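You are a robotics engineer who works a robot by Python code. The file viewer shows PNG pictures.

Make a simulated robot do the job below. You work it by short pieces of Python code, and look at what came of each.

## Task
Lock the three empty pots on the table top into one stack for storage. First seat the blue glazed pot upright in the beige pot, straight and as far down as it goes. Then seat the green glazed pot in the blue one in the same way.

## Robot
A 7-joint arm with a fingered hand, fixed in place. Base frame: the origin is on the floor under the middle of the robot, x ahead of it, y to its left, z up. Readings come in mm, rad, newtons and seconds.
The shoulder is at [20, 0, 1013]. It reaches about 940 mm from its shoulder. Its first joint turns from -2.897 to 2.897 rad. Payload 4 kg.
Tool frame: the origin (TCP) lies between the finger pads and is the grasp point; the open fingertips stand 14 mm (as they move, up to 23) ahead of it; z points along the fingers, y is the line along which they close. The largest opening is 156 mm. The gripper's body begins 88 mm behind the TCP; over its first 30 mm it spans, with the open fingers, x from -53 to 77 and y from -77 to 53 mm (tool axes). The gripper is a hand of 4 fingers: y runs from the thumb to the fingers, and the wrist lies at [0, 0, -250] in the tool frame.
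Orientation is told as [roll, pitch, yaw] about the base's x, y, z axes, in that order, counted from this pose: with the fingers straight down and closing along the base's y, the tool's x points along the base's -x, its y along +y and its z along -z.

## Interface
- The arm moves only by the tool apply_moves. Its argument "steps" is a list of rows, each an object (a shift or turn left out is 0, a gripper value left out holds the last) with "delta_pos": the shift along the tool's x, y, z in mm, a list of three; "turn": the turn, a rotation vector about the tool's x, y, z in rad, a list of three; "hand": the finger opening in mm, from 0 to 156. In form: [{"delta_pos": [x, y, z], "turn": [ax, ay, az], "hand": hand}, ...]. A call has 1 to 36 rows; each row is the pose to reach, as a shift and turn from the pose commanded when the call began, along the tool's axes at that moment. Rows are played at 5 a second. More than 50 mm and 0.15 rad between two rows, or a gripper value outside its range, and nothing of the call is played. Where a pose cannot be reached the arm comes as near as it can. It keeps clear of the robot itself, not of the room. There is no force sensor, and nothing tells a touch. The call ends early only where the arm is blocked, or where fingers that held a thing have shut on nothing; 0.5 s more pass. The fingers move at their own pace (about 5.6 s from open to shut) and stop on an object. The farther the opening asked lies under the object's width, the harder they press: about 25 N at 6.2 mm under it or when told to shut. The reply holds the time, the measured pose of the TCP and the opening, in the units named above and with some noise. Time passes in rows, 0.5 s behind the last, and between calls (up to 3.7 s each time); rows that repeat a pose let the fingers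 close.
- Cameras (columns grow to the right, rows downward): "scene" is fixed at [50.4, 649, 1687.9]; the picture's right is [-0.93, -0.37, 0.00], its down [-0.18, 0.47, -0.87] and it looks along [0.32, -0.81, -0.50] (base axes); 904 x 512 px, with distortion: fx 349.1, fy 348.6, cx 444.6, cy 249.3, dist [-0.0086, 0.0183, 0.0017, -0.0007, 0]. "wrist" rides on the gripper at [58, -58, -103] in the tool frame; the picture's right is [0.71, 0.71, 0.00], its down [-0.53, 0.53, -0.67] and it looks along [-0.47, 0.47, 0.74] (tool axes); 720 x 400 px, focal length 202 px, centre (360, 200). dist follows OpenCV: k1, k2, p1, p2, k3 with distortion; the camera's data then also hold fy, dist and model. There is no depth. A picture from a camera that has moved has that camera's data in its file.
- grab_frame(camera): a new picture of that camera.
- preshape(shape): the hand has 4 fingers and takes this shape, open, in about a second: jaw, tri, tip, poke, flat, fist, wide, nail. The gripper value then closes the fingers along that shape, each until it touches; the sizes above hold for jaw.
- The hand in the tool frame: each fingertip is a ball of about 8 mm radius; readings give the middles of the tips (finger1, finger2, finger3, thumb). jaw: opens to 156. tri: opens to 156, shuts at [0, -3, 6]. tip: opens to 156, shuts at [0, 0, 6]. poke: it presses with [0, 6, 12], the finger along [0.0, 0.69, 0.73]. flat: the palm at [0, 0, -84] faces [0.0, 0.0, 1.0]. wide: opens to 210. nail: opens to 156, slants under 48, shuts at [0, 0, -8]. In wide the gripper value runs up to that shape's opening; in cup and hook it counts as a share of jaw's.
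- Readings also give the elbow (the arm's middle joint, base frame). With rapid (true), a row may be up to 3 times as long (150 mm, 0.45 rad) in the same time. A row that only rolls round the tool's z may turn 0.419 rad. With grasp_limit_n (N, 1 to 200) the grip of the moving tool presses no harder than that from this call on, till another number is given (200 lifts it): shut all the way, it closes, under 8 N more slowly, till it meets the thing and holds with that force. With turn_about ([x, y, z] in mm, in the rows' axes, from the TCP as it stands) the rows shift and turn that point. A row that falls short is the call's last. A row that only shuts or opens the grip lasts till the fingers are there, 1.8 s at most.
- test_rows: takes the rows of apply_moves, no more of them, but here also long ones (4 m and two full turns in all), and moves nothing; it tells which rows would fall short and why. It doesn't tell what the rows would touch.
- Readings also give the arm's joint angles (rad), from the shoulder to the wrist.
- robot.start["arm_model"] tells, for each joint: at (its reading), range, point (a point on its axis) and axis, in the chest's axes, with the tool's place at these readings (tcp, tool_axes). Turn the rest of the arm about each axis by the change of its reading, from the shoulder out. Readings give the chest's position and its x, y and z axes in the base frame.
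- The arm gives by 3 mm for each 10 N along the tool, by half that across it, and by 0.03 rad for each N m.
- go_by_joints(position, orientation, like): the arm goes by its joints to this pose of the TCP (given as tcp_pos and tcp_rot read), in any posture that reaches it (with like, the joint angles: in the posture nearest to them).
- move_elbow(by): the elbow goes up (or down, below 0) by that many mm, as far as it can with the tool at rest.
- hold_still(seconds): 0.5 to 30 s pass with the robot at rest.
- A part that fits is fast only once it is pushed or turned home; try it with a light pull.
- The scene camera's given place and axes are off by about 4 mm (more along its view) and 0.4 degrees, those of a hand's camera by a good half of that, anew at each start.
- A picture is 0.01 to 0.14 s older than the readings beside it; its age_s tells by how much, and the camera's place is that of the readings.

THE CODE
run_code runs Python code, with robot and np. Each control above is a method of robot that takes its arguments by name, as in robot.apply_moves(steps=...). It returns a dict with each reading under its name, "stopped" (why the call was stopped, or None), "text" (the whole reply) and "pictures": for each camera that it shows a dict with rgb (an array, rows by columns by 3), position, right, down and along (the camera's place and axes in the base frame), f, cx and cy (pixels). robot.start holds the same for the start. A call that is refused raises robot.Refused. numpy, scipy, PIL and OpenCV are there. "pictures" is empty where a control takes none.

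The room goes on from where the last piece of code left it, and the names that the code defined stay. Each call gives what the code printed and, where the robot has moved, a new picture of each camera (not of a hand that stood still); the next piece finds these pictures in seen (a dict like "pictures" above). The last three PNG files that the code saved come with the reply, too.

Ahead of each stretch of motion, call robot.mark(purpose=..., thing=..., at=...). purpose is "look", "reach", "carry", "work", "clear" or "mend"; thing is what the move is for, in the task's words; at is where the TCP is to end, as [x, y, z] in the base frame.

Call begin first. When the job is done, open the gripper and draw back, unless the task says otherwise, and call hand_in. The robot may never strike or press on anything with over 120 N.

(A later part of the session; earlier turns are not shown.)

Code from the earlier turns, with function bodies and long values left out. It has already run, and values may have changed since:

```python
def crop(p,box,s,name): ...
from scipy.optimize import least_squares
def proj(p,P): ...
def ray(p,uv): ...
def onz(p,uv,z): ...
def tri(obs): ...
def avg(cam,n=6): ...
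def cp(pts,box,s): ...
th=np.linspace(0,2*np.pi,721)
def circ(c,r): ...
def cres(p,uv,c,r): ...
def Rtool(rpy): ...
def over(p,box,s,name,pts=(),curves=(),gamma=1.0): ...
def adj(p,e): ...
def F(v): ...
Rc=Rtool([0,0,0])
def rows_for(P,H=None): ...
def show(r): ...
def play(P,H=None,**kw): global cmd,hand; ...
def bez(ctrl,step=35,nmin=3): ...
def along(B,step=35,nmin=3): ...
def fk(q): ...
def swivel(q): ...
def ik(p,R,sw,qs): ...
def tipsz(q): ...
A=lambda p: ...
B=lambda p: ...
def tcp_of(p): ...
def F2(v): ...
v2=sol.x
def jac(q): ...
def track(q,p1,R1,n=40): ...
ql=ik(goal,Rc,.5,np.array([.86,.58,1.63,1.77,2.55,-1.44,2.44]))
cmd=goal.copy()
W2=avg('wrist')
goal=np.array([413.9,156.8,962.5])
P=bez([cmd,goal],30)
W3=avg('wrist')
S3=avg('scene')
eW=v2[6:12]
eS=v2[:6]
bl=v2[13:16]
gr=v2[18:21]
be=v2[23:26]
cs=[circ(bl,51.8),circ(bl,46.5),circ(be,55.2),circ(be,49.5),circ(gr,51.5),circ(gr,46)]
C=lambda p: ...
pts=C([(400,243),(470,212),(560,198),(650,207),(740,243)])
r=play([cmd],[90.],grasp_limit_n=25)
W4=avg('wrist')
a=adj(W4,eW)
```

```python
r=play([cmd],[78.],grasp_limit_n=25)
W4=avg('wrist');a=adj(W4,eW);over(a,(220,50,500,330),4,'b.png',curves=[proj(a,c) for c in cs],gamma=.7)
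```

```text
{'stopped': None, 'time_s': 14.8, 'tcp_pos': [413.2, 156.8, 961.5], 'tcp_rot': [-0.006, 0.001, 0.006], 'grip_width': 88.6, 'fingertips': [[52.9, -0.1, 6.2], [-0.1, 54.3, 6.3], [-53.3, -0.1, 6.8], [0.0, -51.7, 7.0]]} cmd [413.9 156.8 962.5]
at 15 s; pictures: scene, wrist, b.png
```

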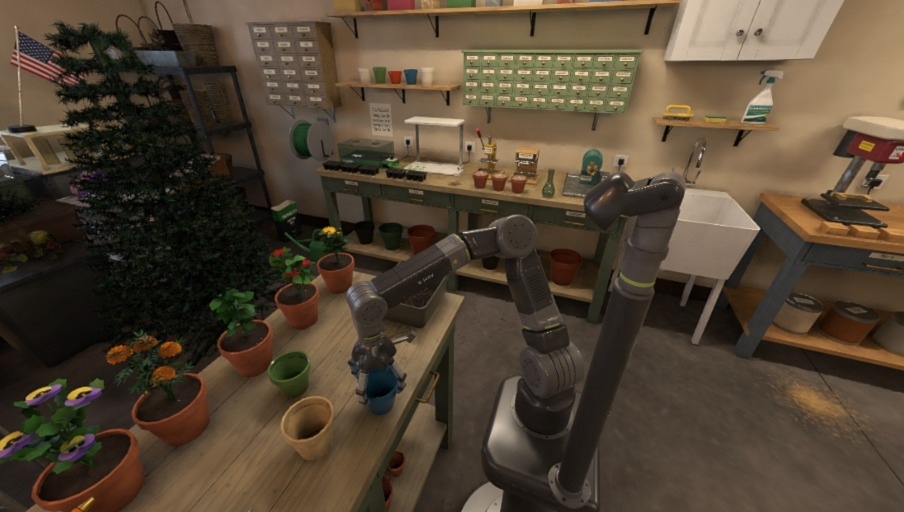

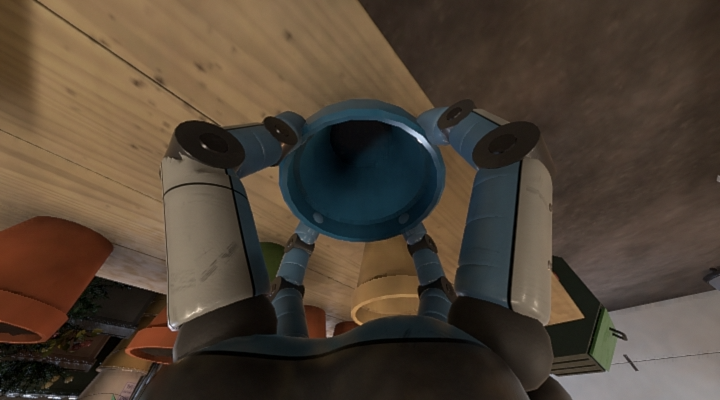

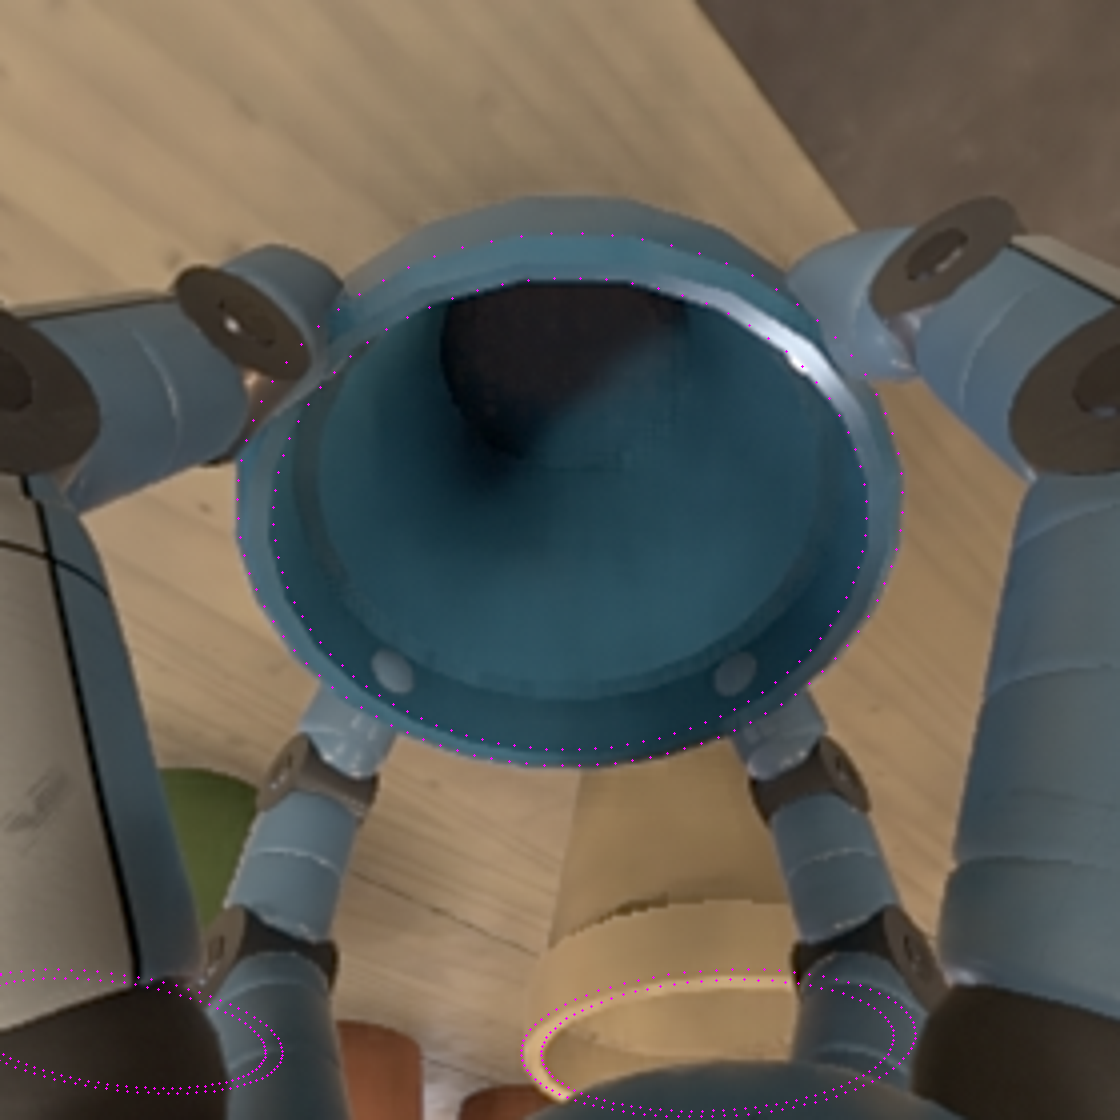

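```python
goal=np.array([501.6,305.8,1068.])
P=bez([cmd,cmd+[0,0,120],[420,168,1115],[501.6,305.8,1115],goal],35)
print(np.c_[P,np.linalg.norm(P[:,:2]-be[:2],axis=1),P[:,2]-85-be[2]])
t=robot.test_rows(steps=rows_for(P))['text'];print(t)
if t.startswith('every'):
    robot.mark(purpose='carry',thing='blue glazed pot',at=goal.tolist())
    r=play(P);print(r['joint angles'])
    W5=avg('wrist');S5=avg('scene')
    a=adj(W5,eW);over(a,(220,50,500,330),4,'b.png',curves=[proj(a,c) for c in cs[2:4]],gamma=.7)
    a=adj(S5,eS);over(a,(255,340,365,470),8,'c.png',gamma=.7)
```

```text
[[ 413.9   156.81  967.3   172.78  -96.85]
 [ 413.97  156.93  980.66  172.63  -83.49]
 [ 414.37  157.62 1001.02  171.84  -63.13]
 [ 415.82  160.15 1026.66  168.92  -37.49]
 [ 420.14  167.58 1055.01  160.33   -9.14]
 [ 429.96  184.36 1080.14  140.88   15.99]
 [ 444.66  209.37 1095.07  111.88   30.92]
 [ 460.66  236.52 1100.45   80.36   36.3 ]
 [ 475.73  262.05 1099.35   50.72   35.2 ]
 [ 488.49  283.65 1093.46   25.63   29.31]
 [ 497.52  298.91 1083.67    7.89   19.52]
 [ 501.27  305.25 1072.74    0.56    8.59]
 [ 501.6   305.8  1068.      0.21    3.85]]
every row is in reach
fingertips at the last pose, as now bent (base frame): [[449.0, 306.0, 1062.0], [502.0, 360.0, 1062.0], [555.0, 306.0, 1062.0], [502.0, 254.0, 1062.0]]
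{'stopped': None, 'time_s': 17.8, 'tcp_pos': [501.4, 306.9, 1067.8], 'tcp_rot': [-0.006, 0.001, 0.006], 'grip_width': 88.5, 'fingertips': [[52.9, -0.1, 6.2], [-1.0, 54.1, 5.4], [-53.3, -0.1, 6.8], [0.0, -51.7, 7.0]]} cmd [ 501.6  305.8 1068. ]
[-0.049, 0.806, 1.161, 0.941, 2.403, -1.752, 2.466]
at 18 s; pictures: scene, wrist, b.png, c.png
```

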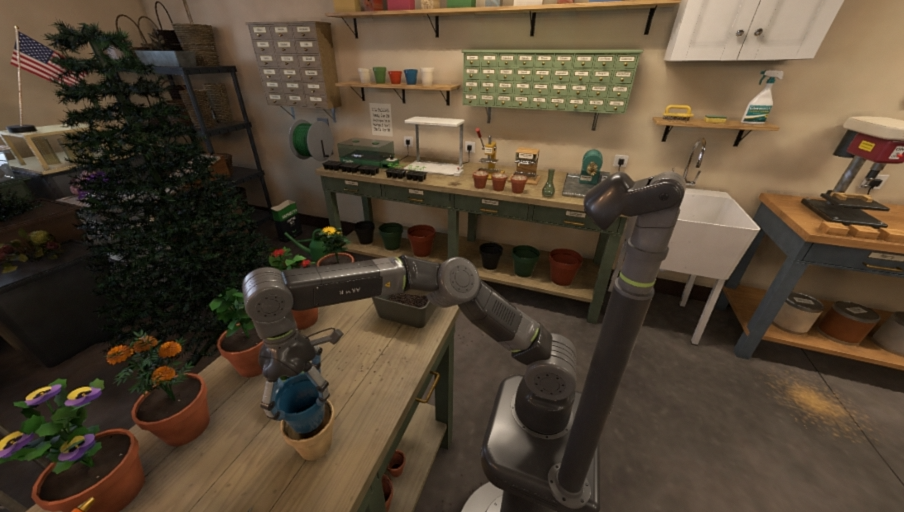

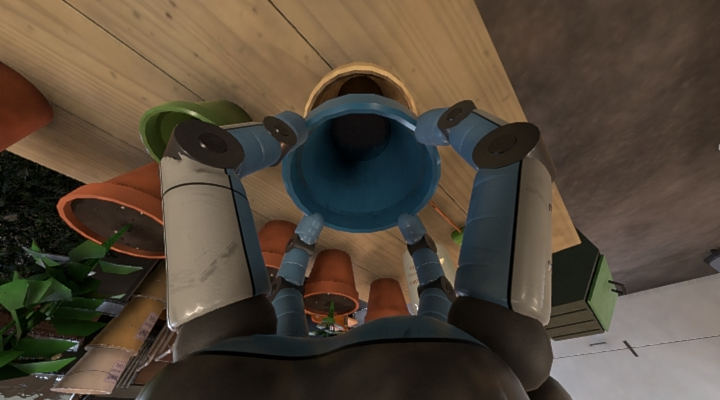

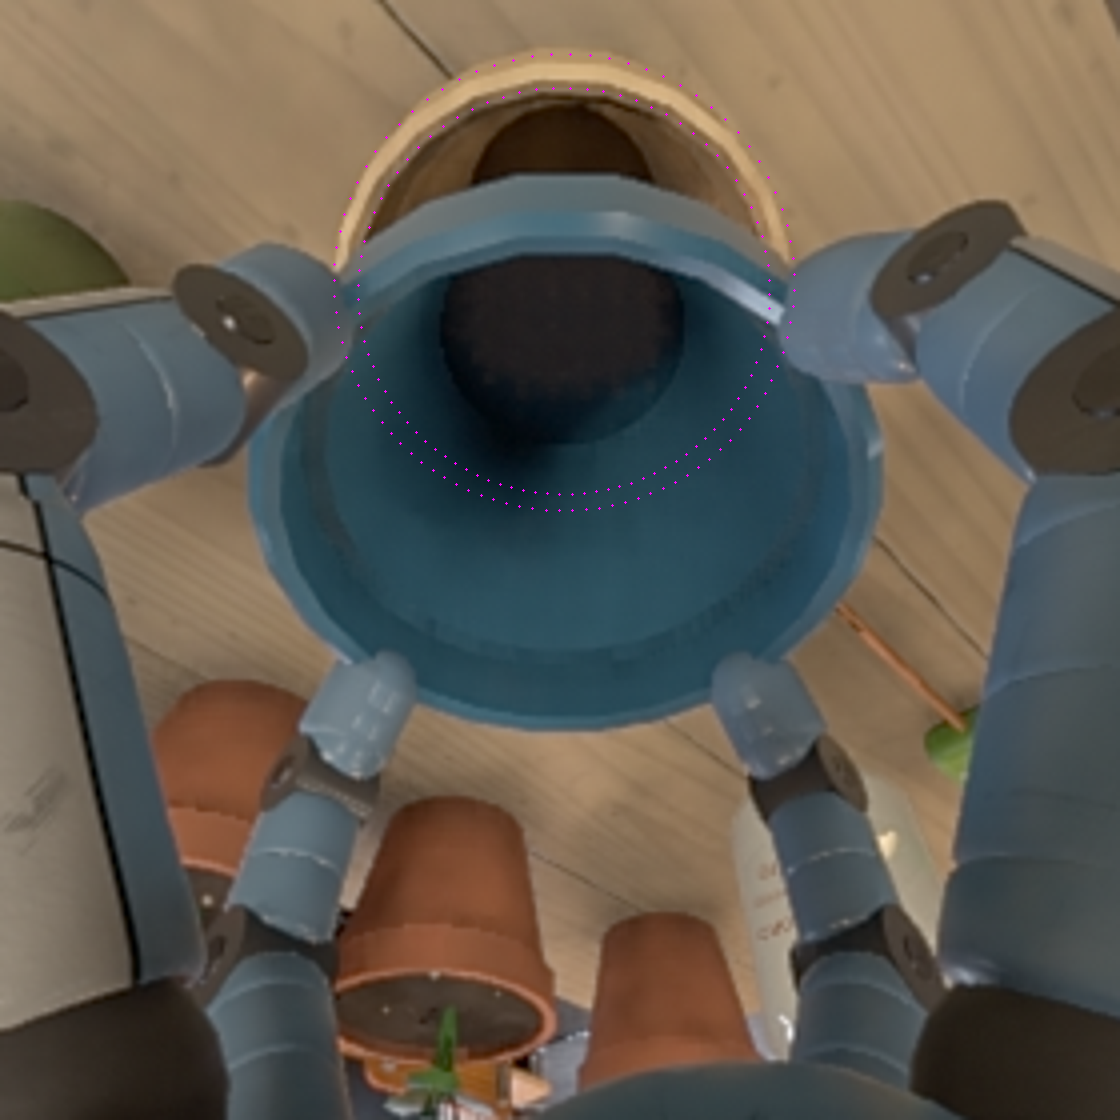

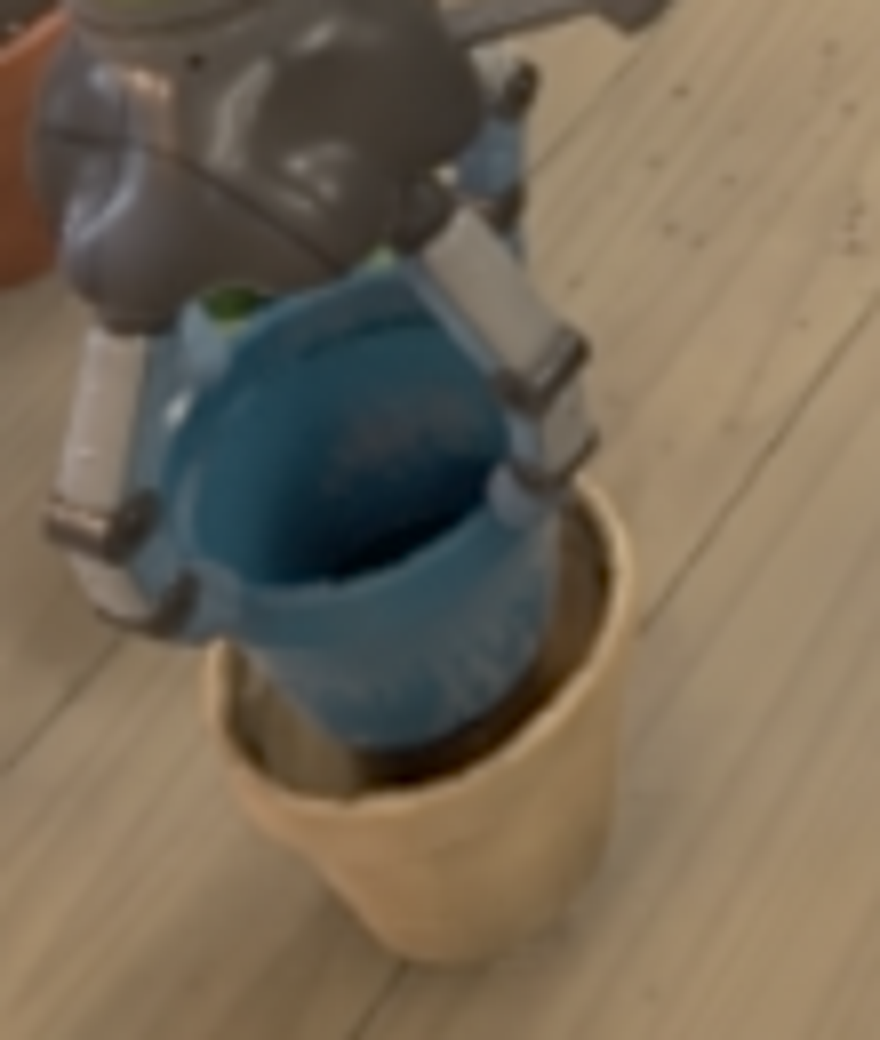

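```python
def circ3(c,n,r):
    n=np.array(n,float);n/=np.linalg.norm(n);u=np.cross([0,1,0],n);u/=np.linalg.norm(u);w=np.cross(n,u)
    return np.array(c)+r*np.cos(th)[:,None]*u+r*np.sin(th)[:,None]*w
def cres3(p,uv,c,n,r):
    q=proj(p,circ3(c,n,r));d=np.linalg.norm(uv[:,None]-q[None,:-1],axis=2);i=d.argmin(1)
    t=q[i+1]-q[i];t/=np.linalg.norm(t,axis=1,keepdims=True);v=uv-q[i]
    return v[:,0]*t[:,1]-v[:,1]*t[:,0]
def fitpot(obs,c0,tilt=True):
    def f(u):
        n=np.array([u[3],u[4],1.]);n/=np.linalg.norm(n)
        return np.r_[np.concatenate([cres3(p,uv,u[:3]+n*dz,n,R) for p,uv,dz,R in obs]),u[3:5]*(.01 if tilt else 1e4)]
    s=least_squares(f,np.r_[c0,0,0]);print('rim',s.x[:3],'tilt deg',np.degrees(s.x[3:]),'rms',np.sqrt((s.fun**2).mean()).round(2));return s.x
a=adj(W5,eW)
o=C([(248,470),(258,540),(295,618),(340,662),(440,715),(560,731),(680,715),(800,648),(860,565),(884,470),(870,410)])
i_=C([(280,470),(292,555),(335,632),(440,698),(560,716),(680,697),(790,630),(840,550),(853,470),(490,258),(560,250),(640,258),(720,287),(420,283)])
bt=C([(440,330),(460,390),(510,432),(565,445),(630,425),(672,380),(685,320)])
fitpot([(a,o,0,51.8),(a,i_,0,46.5)],[501,306,1062],False)
fitpot([(a,o,0,51.8),(a,i_,0,46.5),(a,bt,-75.4,28.5)],[501,306,1062])
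eo5=C([(335,260),(352,190),(400,120),(470,70),(560,48),(640,58),(720,108),(770,175),(792,245)])
fitpot([(a,eo5,0,55.2)],be,False)
g=robot.grab_frame(camera='wrist')['pictures']['wrist'];over(g,(220,50,500,330),4,'b.png',gamma=.7)
```

```text
rim [ 502.33  306.54 1063.2 ] tilt deg [-0.  0.] rms 0.6
rim [ 502.13  306.49 1063.48] tilt deg [0.21 0.62] rms 0.59
rim [500.64 305.27 977.84] tilt deg [-0.  0.] rms 0.25
at 18 s; pictures: b.png
```

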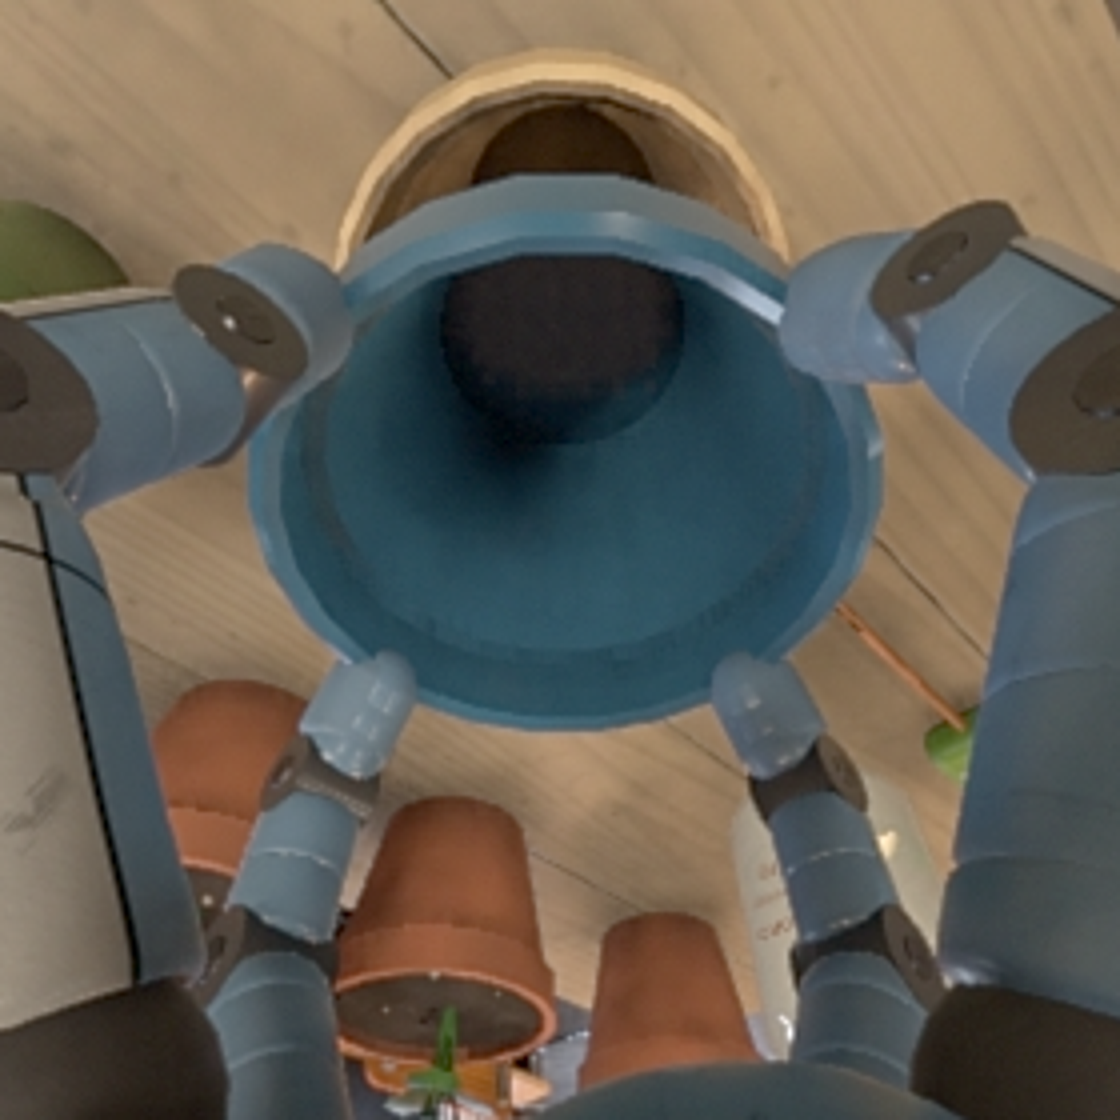

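```python
goal=np.array([500.4,304.9,1000.])
robot.mark(purpose='carry',thing='blue glazed pot',at=goal.tolist())
r=play(bez([cmd,[500.4,304.9,1050],goal],16))
def look(g=.7):
    global Wn,Sn
    Wn=adj(avg('wrist',4),eW);Sn=adj(avg('scene',4),eS)
    over(Wn,(220,50,500,330),4,'b.png',gamma=g)
    over(Sn,(255,340,365,470),8,'c.png',curves=[proj(Sn,circ(be,55.2)),proj(Sn,circ([be[0],be[1],v2[12]],34.5))],gamma=g)
    return Wn,Sn
W6,S6=look()
```

```text
{'stopped': None, 'time_s': 19.6, 'tcp_pos': [500.5, 305.4, 1007.5], 'tcp_rot': [-0.003, -0.004, 0.007], 'grip_width': 88.7, 'fingertips': [[53.4, -1.3, 5.7], [-1.0, 54.1, 5.4], [-53.3, -0.1, 6.8], [-0.4, -52.9, 6.4]]} cmd [ 500.4  304.9 1000. ]
at 20 s; pictures: scene, wrist, b.png, c.png
```

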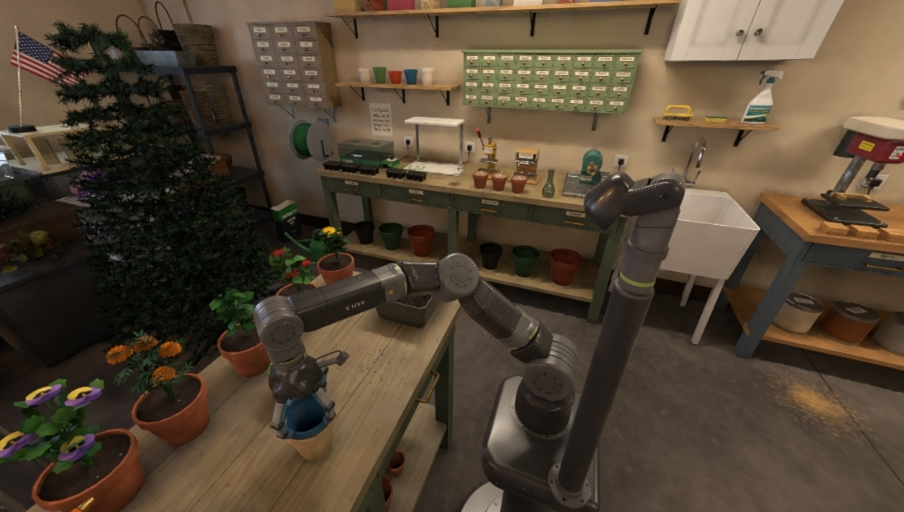

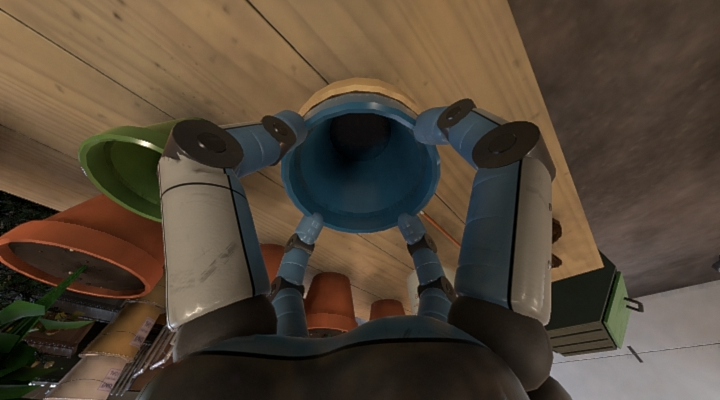

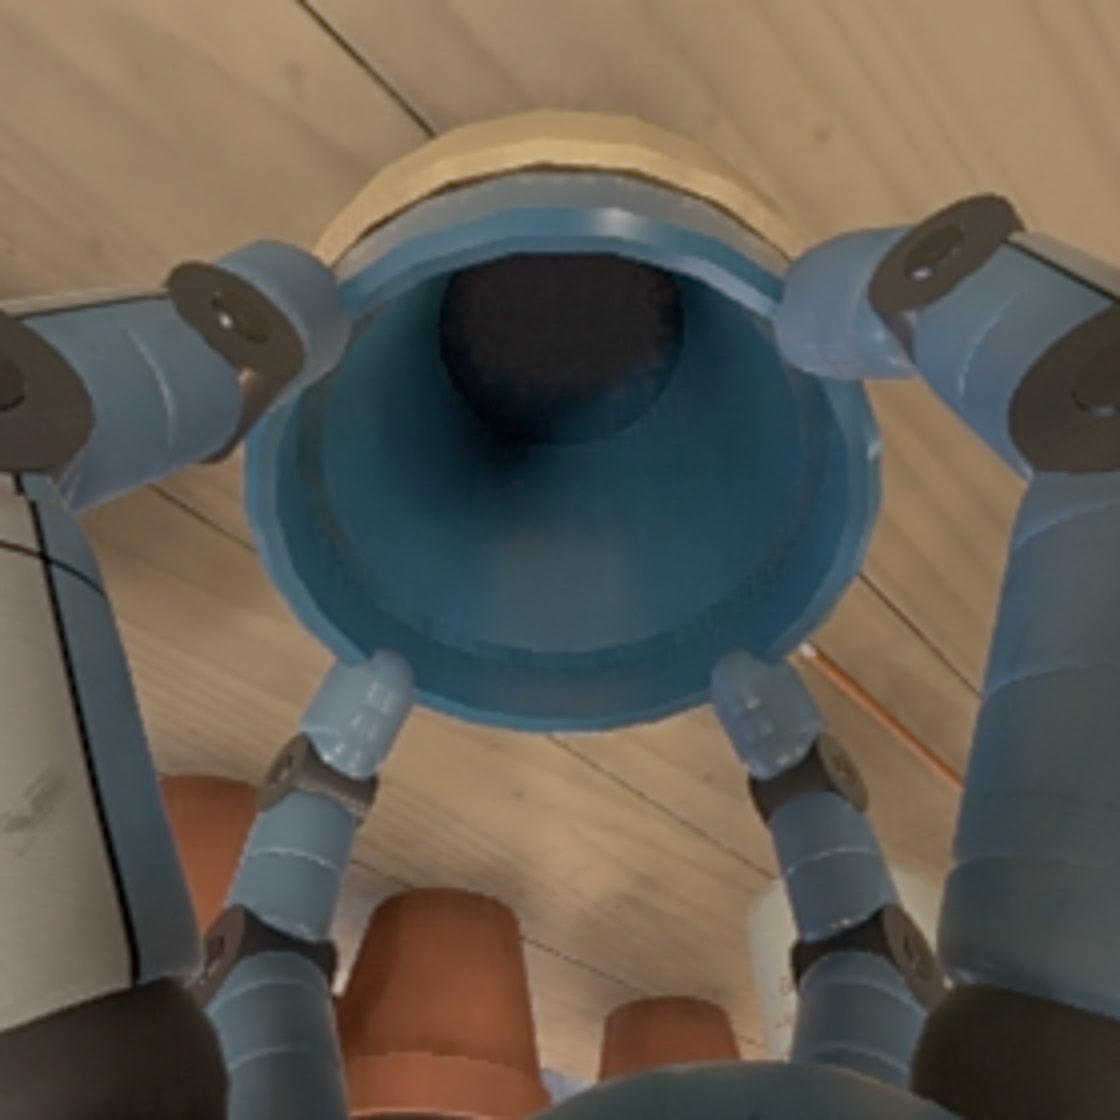

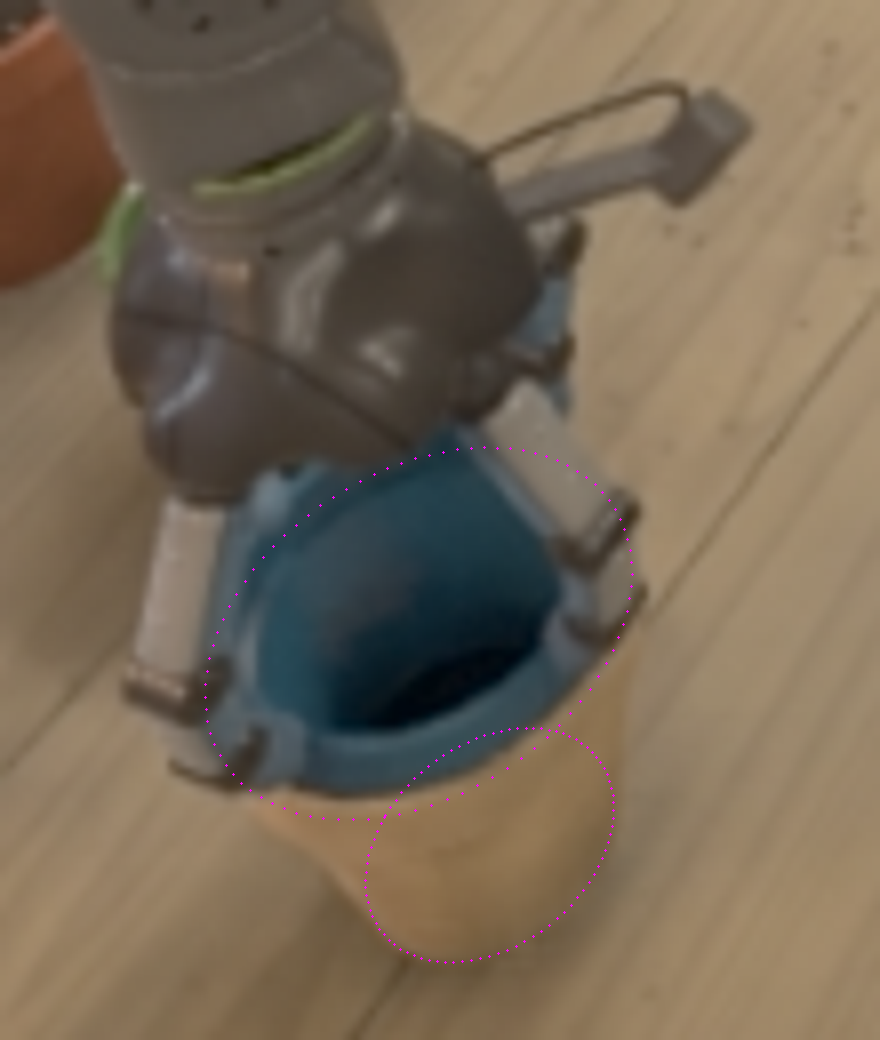

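```python
goal=np.array([500.4,304.9,992.])
robot.mark(purpose='work',thing='blue glazed pot',at=goal.tolist())
r=play(bez([cmd,goal],4))
W7,S7=look()
```

```text
{'stopped': None, 'time_s': 20.6, 'tcp_pos': [500.1, 306.0, 1004.8], 'tcp_rot': [-0.002, -0.006, 0.008], 'grip_width': 89.0, 'fingertips': [[53.4, -1.3, 5.7], [-0.5, 52.4, 5.8], [-52.8, -1.1, 6.3], [-0.4, -52.9, 6.4]]} cmd [500.4 304.9 992. ]
at 21 s; pictures: scene, wrist, b.png, c.png
```

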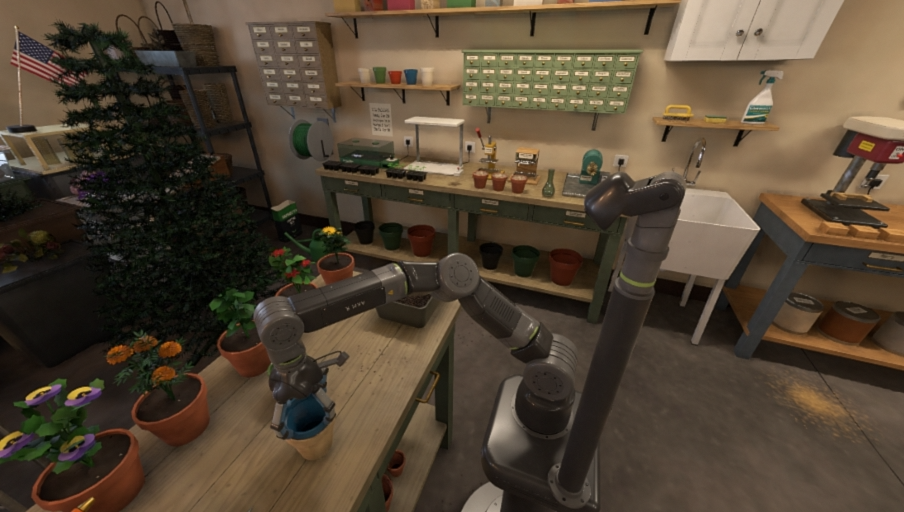

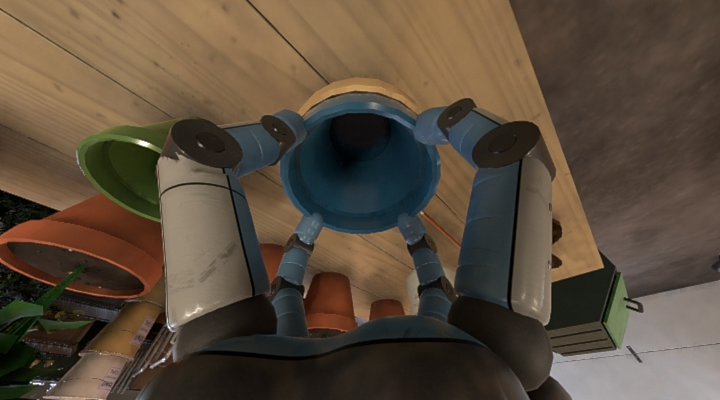

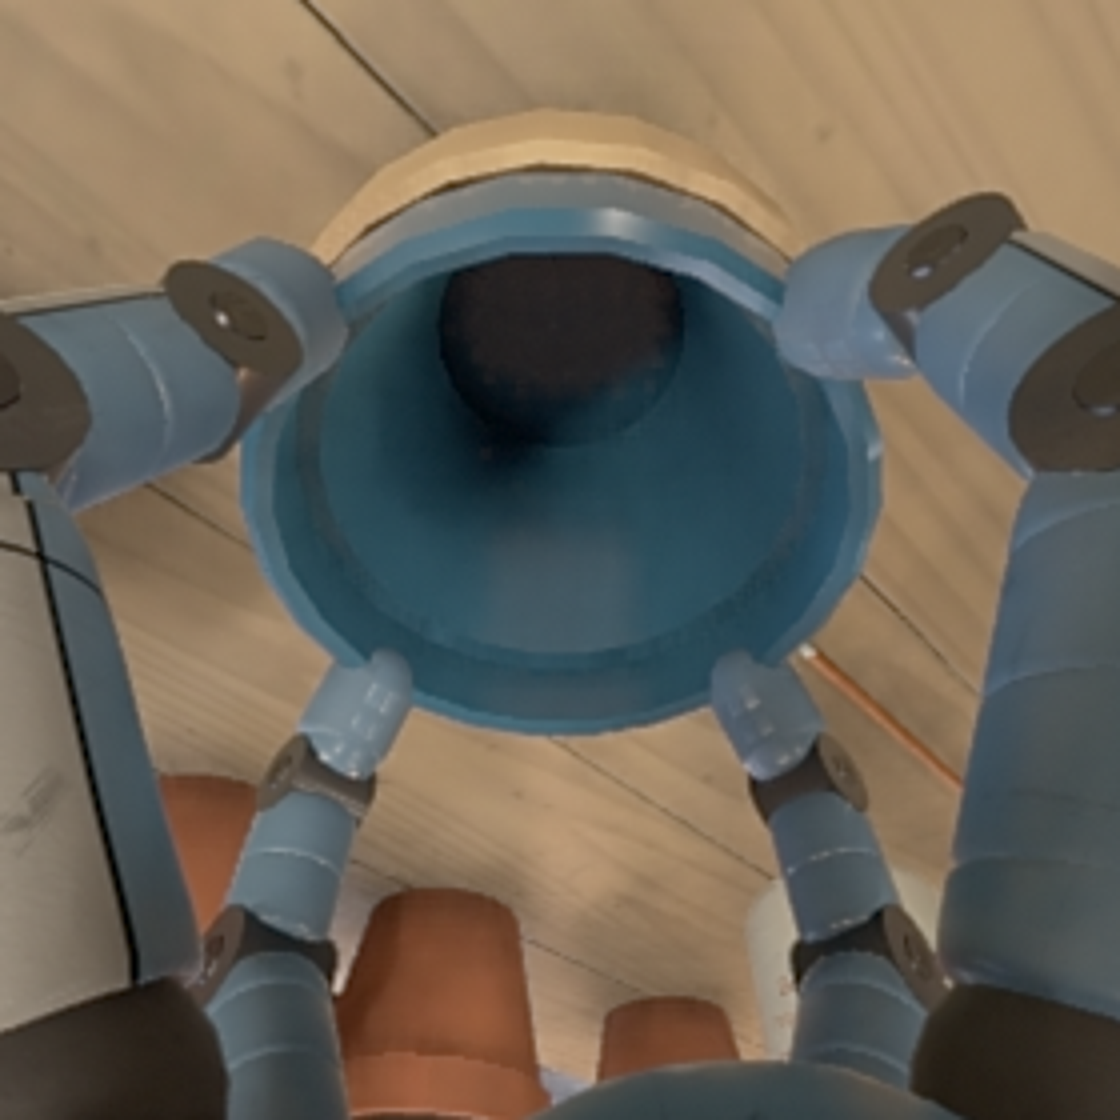

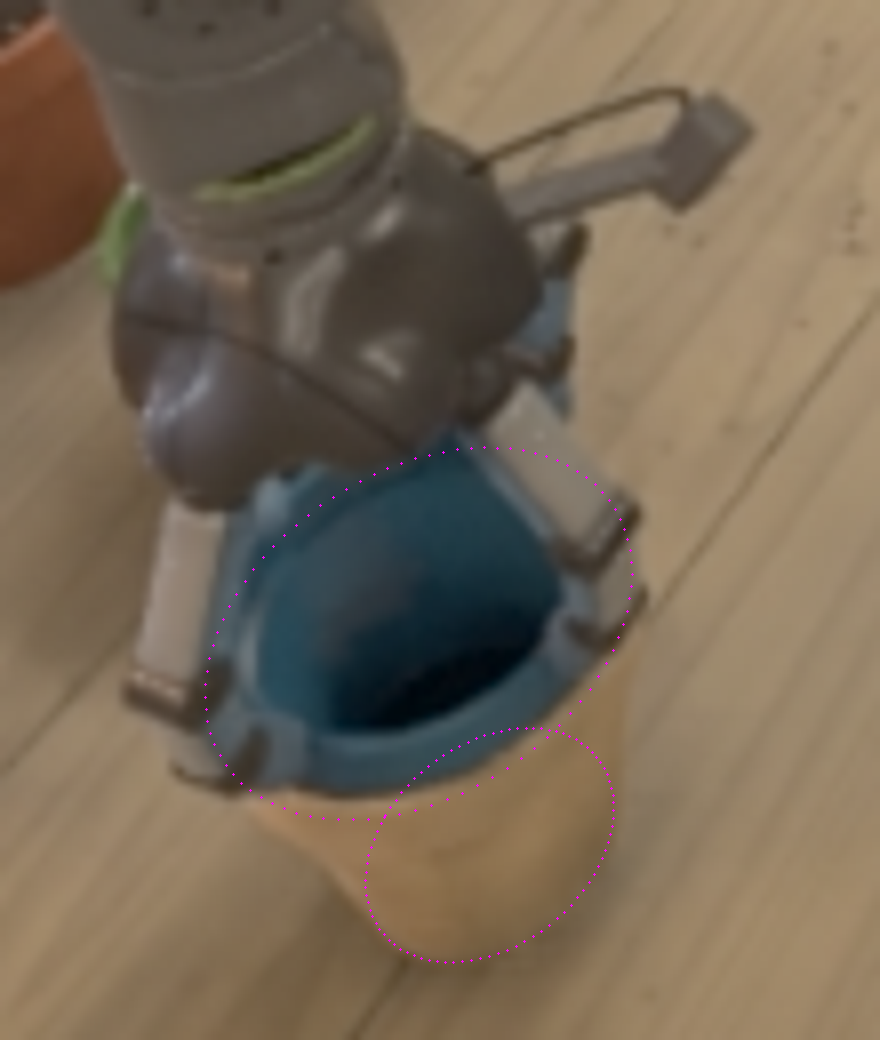

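```python
goal=np.array([500.4,304.9,1017.])
robot.mark(purpose='work',thing='blue glazed pot',at=goal.tolist())
r=play(bez([cmd,goal],8))
W8,S8=look()
```

```text
{'stopped': None, 'time_s': 22.0, 'tcp_pos': [499.8, 306.4, 1016.7], 'tcp_rot': [-0.004, 0.002, 0.004], 'grip_width': 89.1, 'fingertips': [[53.4, -1.3, 5.7], [-0.5, 52.4, 5.8], [-52.8, -1.1, 6.3], [-0.4, -52.9, 6.4]]} cmd [ 500.4  304.9 1017. ]
at 22 s; pictures: scene, wrist, b.png, c.png
```

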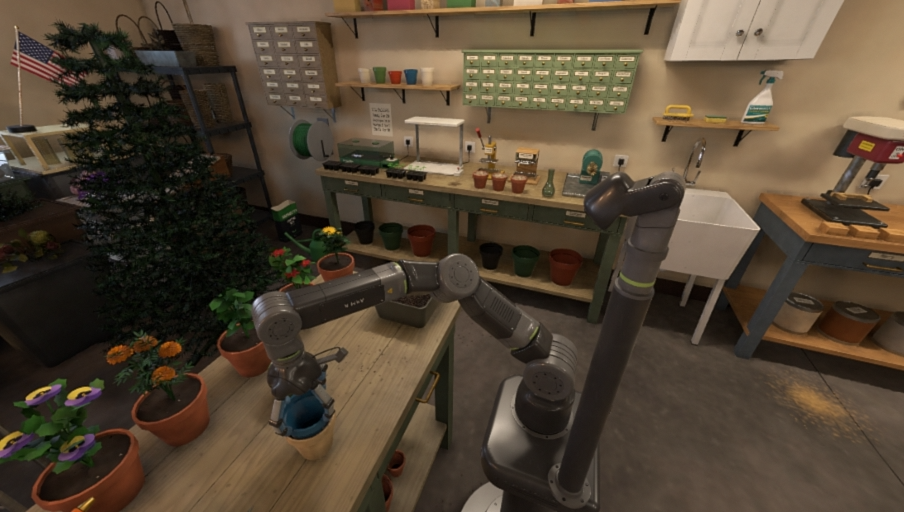

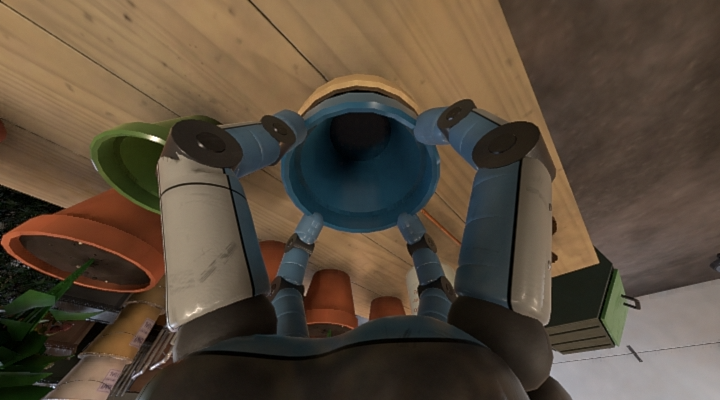

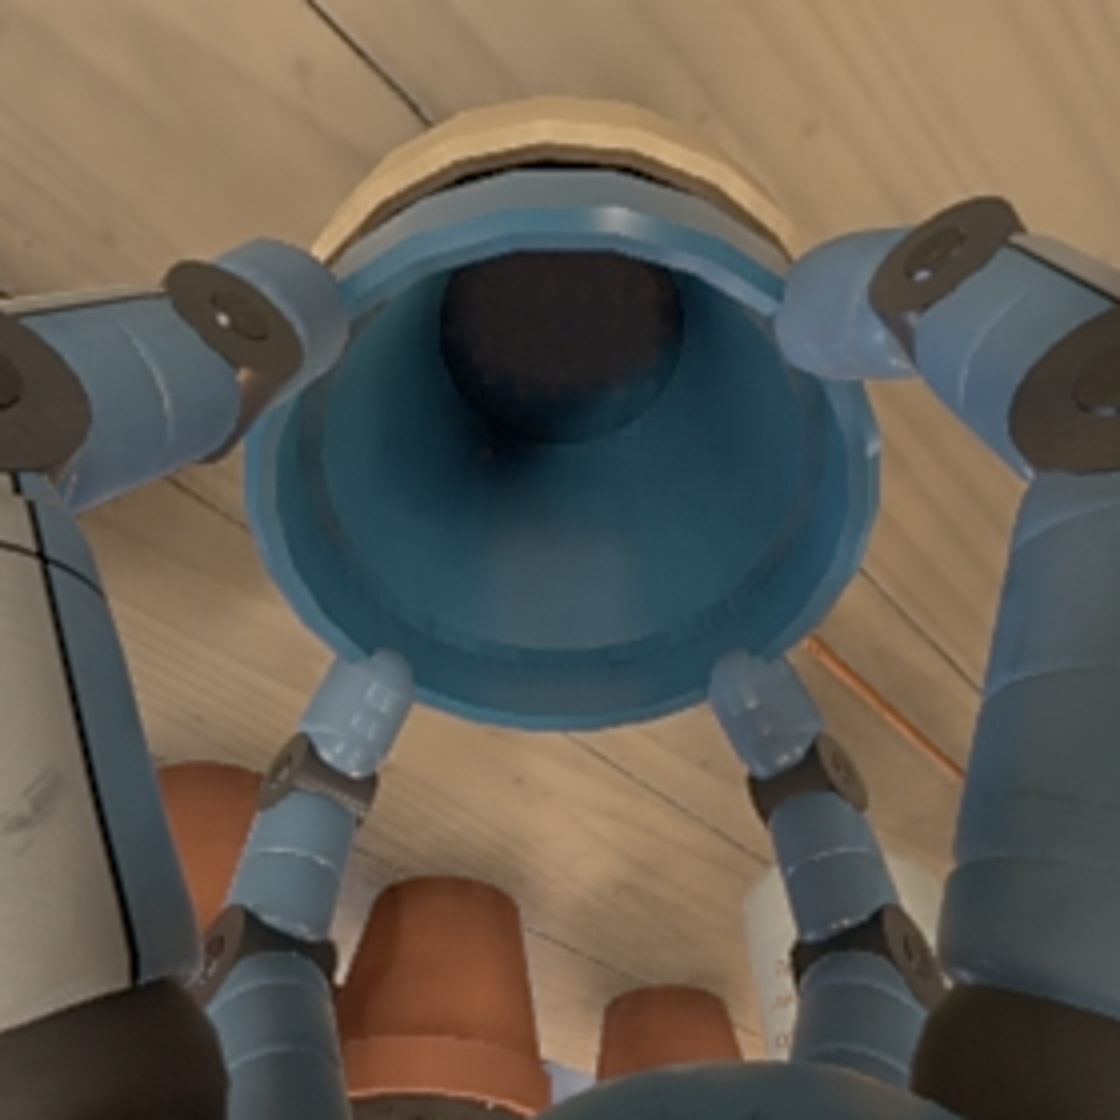

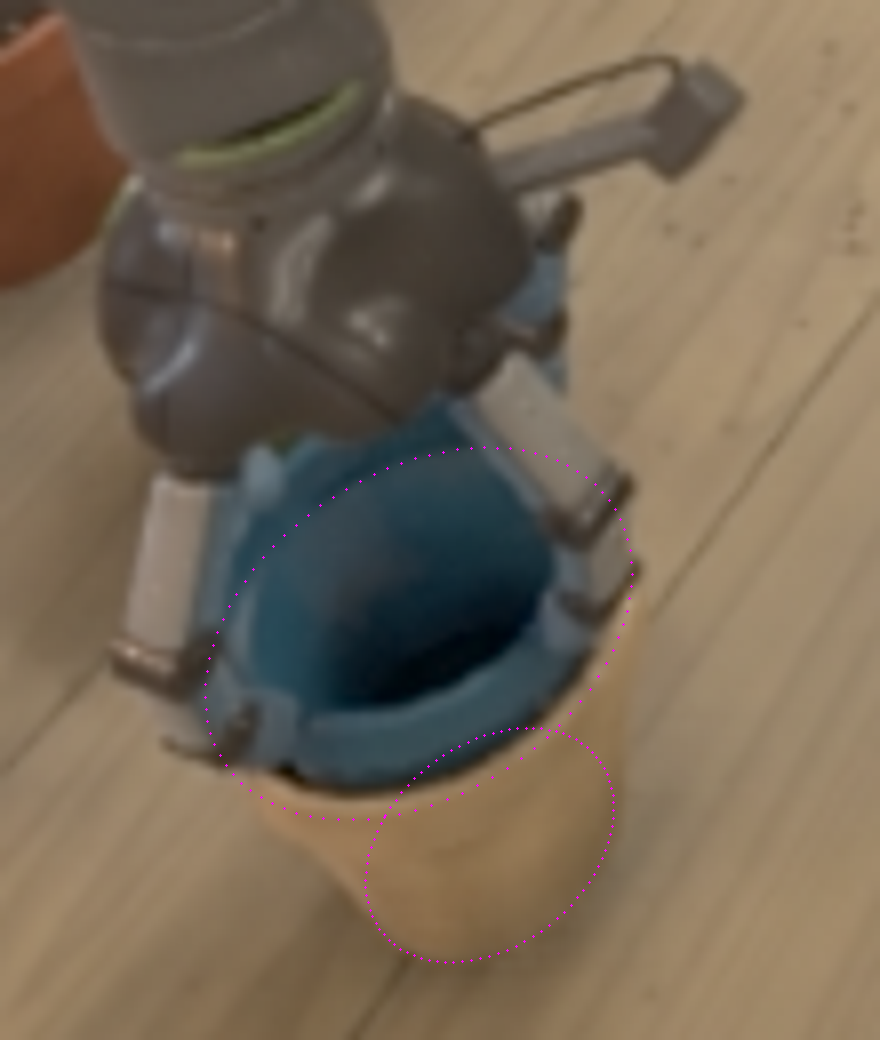

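```python
from scipy.ndimage import map_coordinates,gaussian_filter
def edges(p,c,n,R,angs,chan,sign,w=3.):
    # refine points of a projected circle along the normal; angs in degrees (base frame)
    im=np.asarray(p['rgb'],float);im=np.log(im+8)@np.array(chan,float);im=gaussian_filter(im,.6)
    q=proj(p,circ3(c,n,R));cen=q.mean(0);out=[]
    for a in angs:
        i=int(a%360*2);t=q[i+1]-q[i];t/=np.linalg.norm(t);m=np.array([t[1],-t[0]])
        if m@(q[i]-cen)<0:m=-m
        s=np.arange(-w,w+.01,.1);xy=q[i]+s[:,None]*m;v=map_coordinates(im,[xy[:,1],xy[:,0]],order=3);g=np.gradient(v)*sign
        out.append(xy[g.argmax()])
    return np.array(out)
up=[0,0,1]
aB=list(range(20,72,4))+list(range(108,150,4))+list(range(300,342,4))
for nm,p,z in(('W5',adj(W5,eW),1063.2),('W6',W6,1003),('W7',W7,1001),('W8',W8,1012)):
    print(nm,tcp_of(p)[0])
    e=edges(p,[501,306,z],up,51.8,aB,[1,0,-1],1)
    e2=edges(p,[501,306,z],up,46.5,range(205,248,4),[0,.5,.5],1)
    u=fitpot([(p,e,0,51.8),(p,e2,0,46.5)],[501,306,z],False)
    e3=edges(p,be,up,49.5,range(195,258,3),[1,0,0],1,2.5)
    X=onz(p,e3,978.5);print('  beige inner r',np.linalg.norm(X[:,:2]-be[:2],axis=1).round(1))
over(W7,(290,70,430,130),8,'a.png',gamma=.6)
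over(W8,(290,70,430,130),8,'b.png',gamma=.6)
over(adj(S5,eS),(270,375,345,465),11,'c.png',gamma=.6,curves=[proj(adj(S5,eS),circ([502.3,306.5,1063.2+dz],R)) for dz,R in((0,51.8),(-17,51),(-87.7,31.6))])
```

```text
W5 [ 503.54  306.04 1068.47]
rim [ 502.61  307.07 1061.78] tilt deg [0. 0.] rms 0.34
  beige inner r [50.7 50.9 51.  48.4 48.3 48.3 48.4 48.5 48.3 48.1 48.3 48.5 48.7 48.5 48.3 48.3 48.6 51.2 50.9 50.8 48.6]
W6 [ 501.83  304.73 1006.72]
rim [ 501.03  305.27 1000.91] tilt deg [0. 0.] rms 0.77
  beige inner r [48.  48.  50.4 49.5 50.  49.9 49.7 50.  50.  49.6 49.5 49.8 49.6 50.2 49.8 49.5 49.1 50.1 50.2 48.  48. ]
W7 [ 501.48  305.08 1005.86]
rim [ 500.66  305.15 1001.05] tilt deg [0. 0.] rms 0.63
  beige inner r [48.1 48.  48.  49.6 50.2 50.1 49.7 50.2 49.9 49.9 49.5 49.9 49.7 50.3 50.  49.8 49.9 50.2 50.3 48.  48. ]
W8 [ 501.41  304.68 1015.88]
rim [ 500.74  305.18 1009.51] tilt deg [0. 0.] rms 0.24
  beige inner r [49.3 49.3 50.8 50.8 50.7 50.8 50.8 50.8 50.7 50.5 50.5 50.8 50.7 50.8 50.8 50.8 50.8 50.8 50.8 49.2 49.1]
at 22 s; pictures: a.png, b.png, c.png
```

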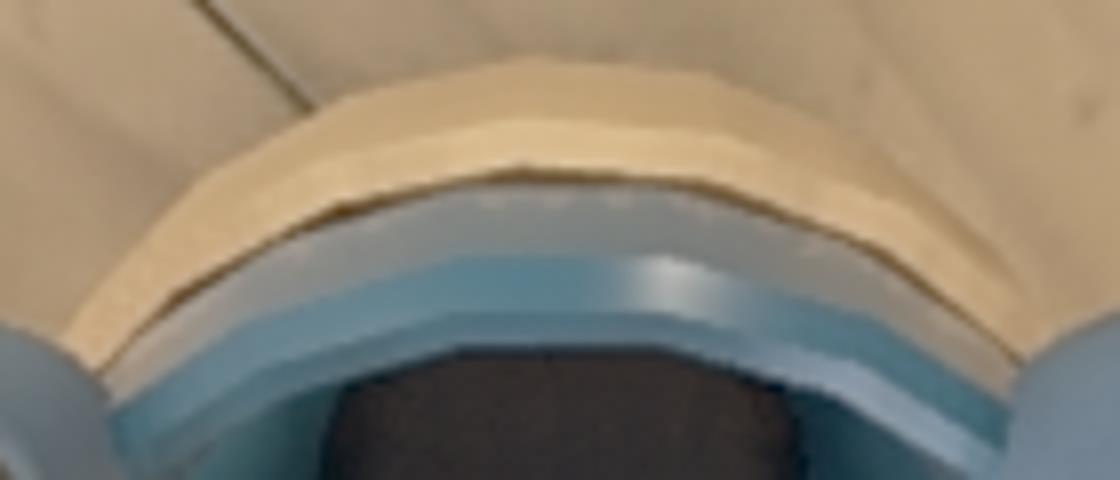

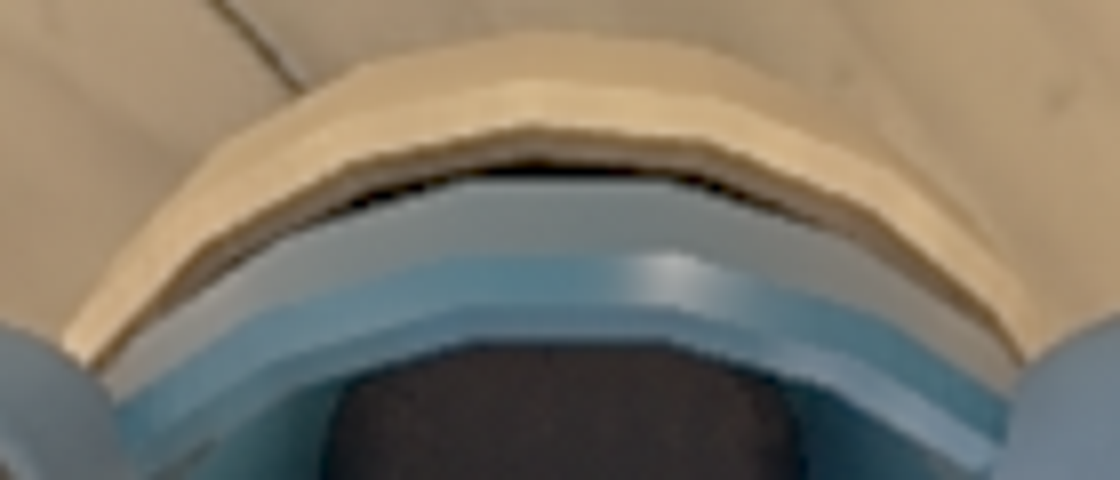

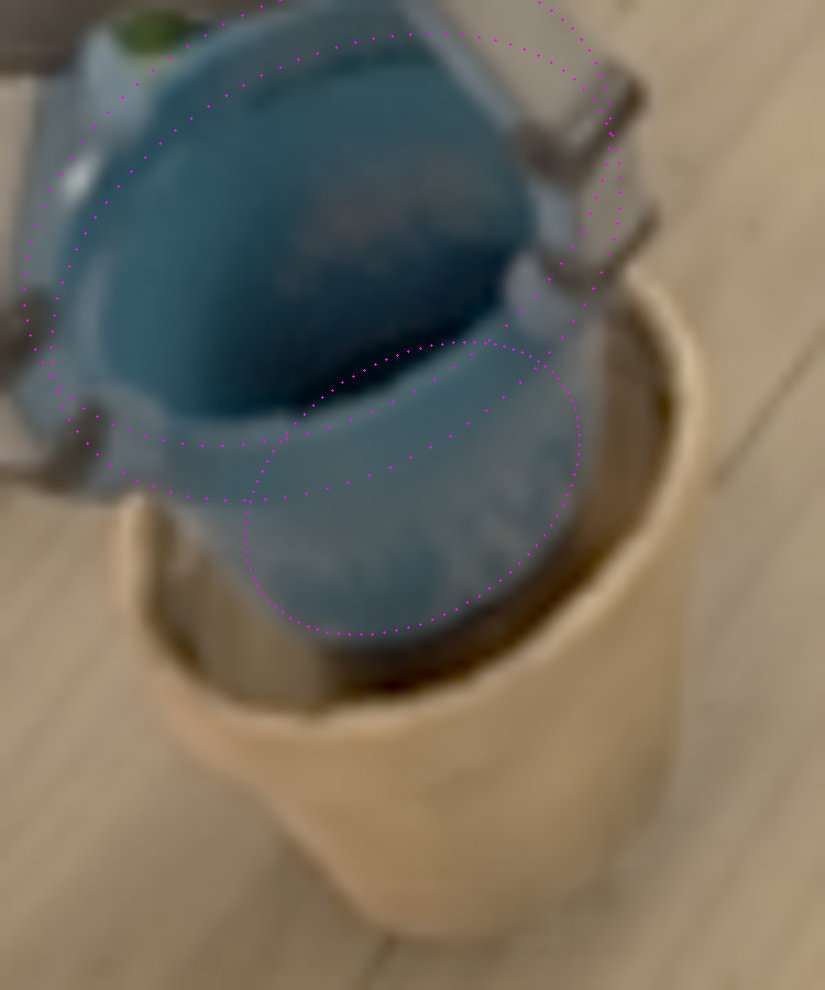

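```python
top=np.array([500.4,304.9,1076.]);goal=np.array([500.4,304.9,982.])
robot.mark(purpose='work',thing='blue glazed pot',at=goal.tolist())
P=list(bez([cmd,top],22))+[[500.4,304.9,z] for z in(1070,1056,1040,1026,1015,1007,1000,994,989,985,982)]
r=play(P)
W9,S9=look()
```

```text
{'stopped': None, 'time_s': 25.4, 'tcp_pos': [500.9, 305.4, 1003.0], 'tcp_rot': [0.002, -0.007, 0.004], 'grip_width': 89.0, 'fingertips': [[53.4, -1.3, 5.7], [0.4, 52.2, 5.4], [-52.0, 0.3, 6.3], [-0.4, -52.9, 6.4]]} cmd [500.4 304.9 982. ]
at 25 s; pictures: scene, wrist, b.png, c.png
```

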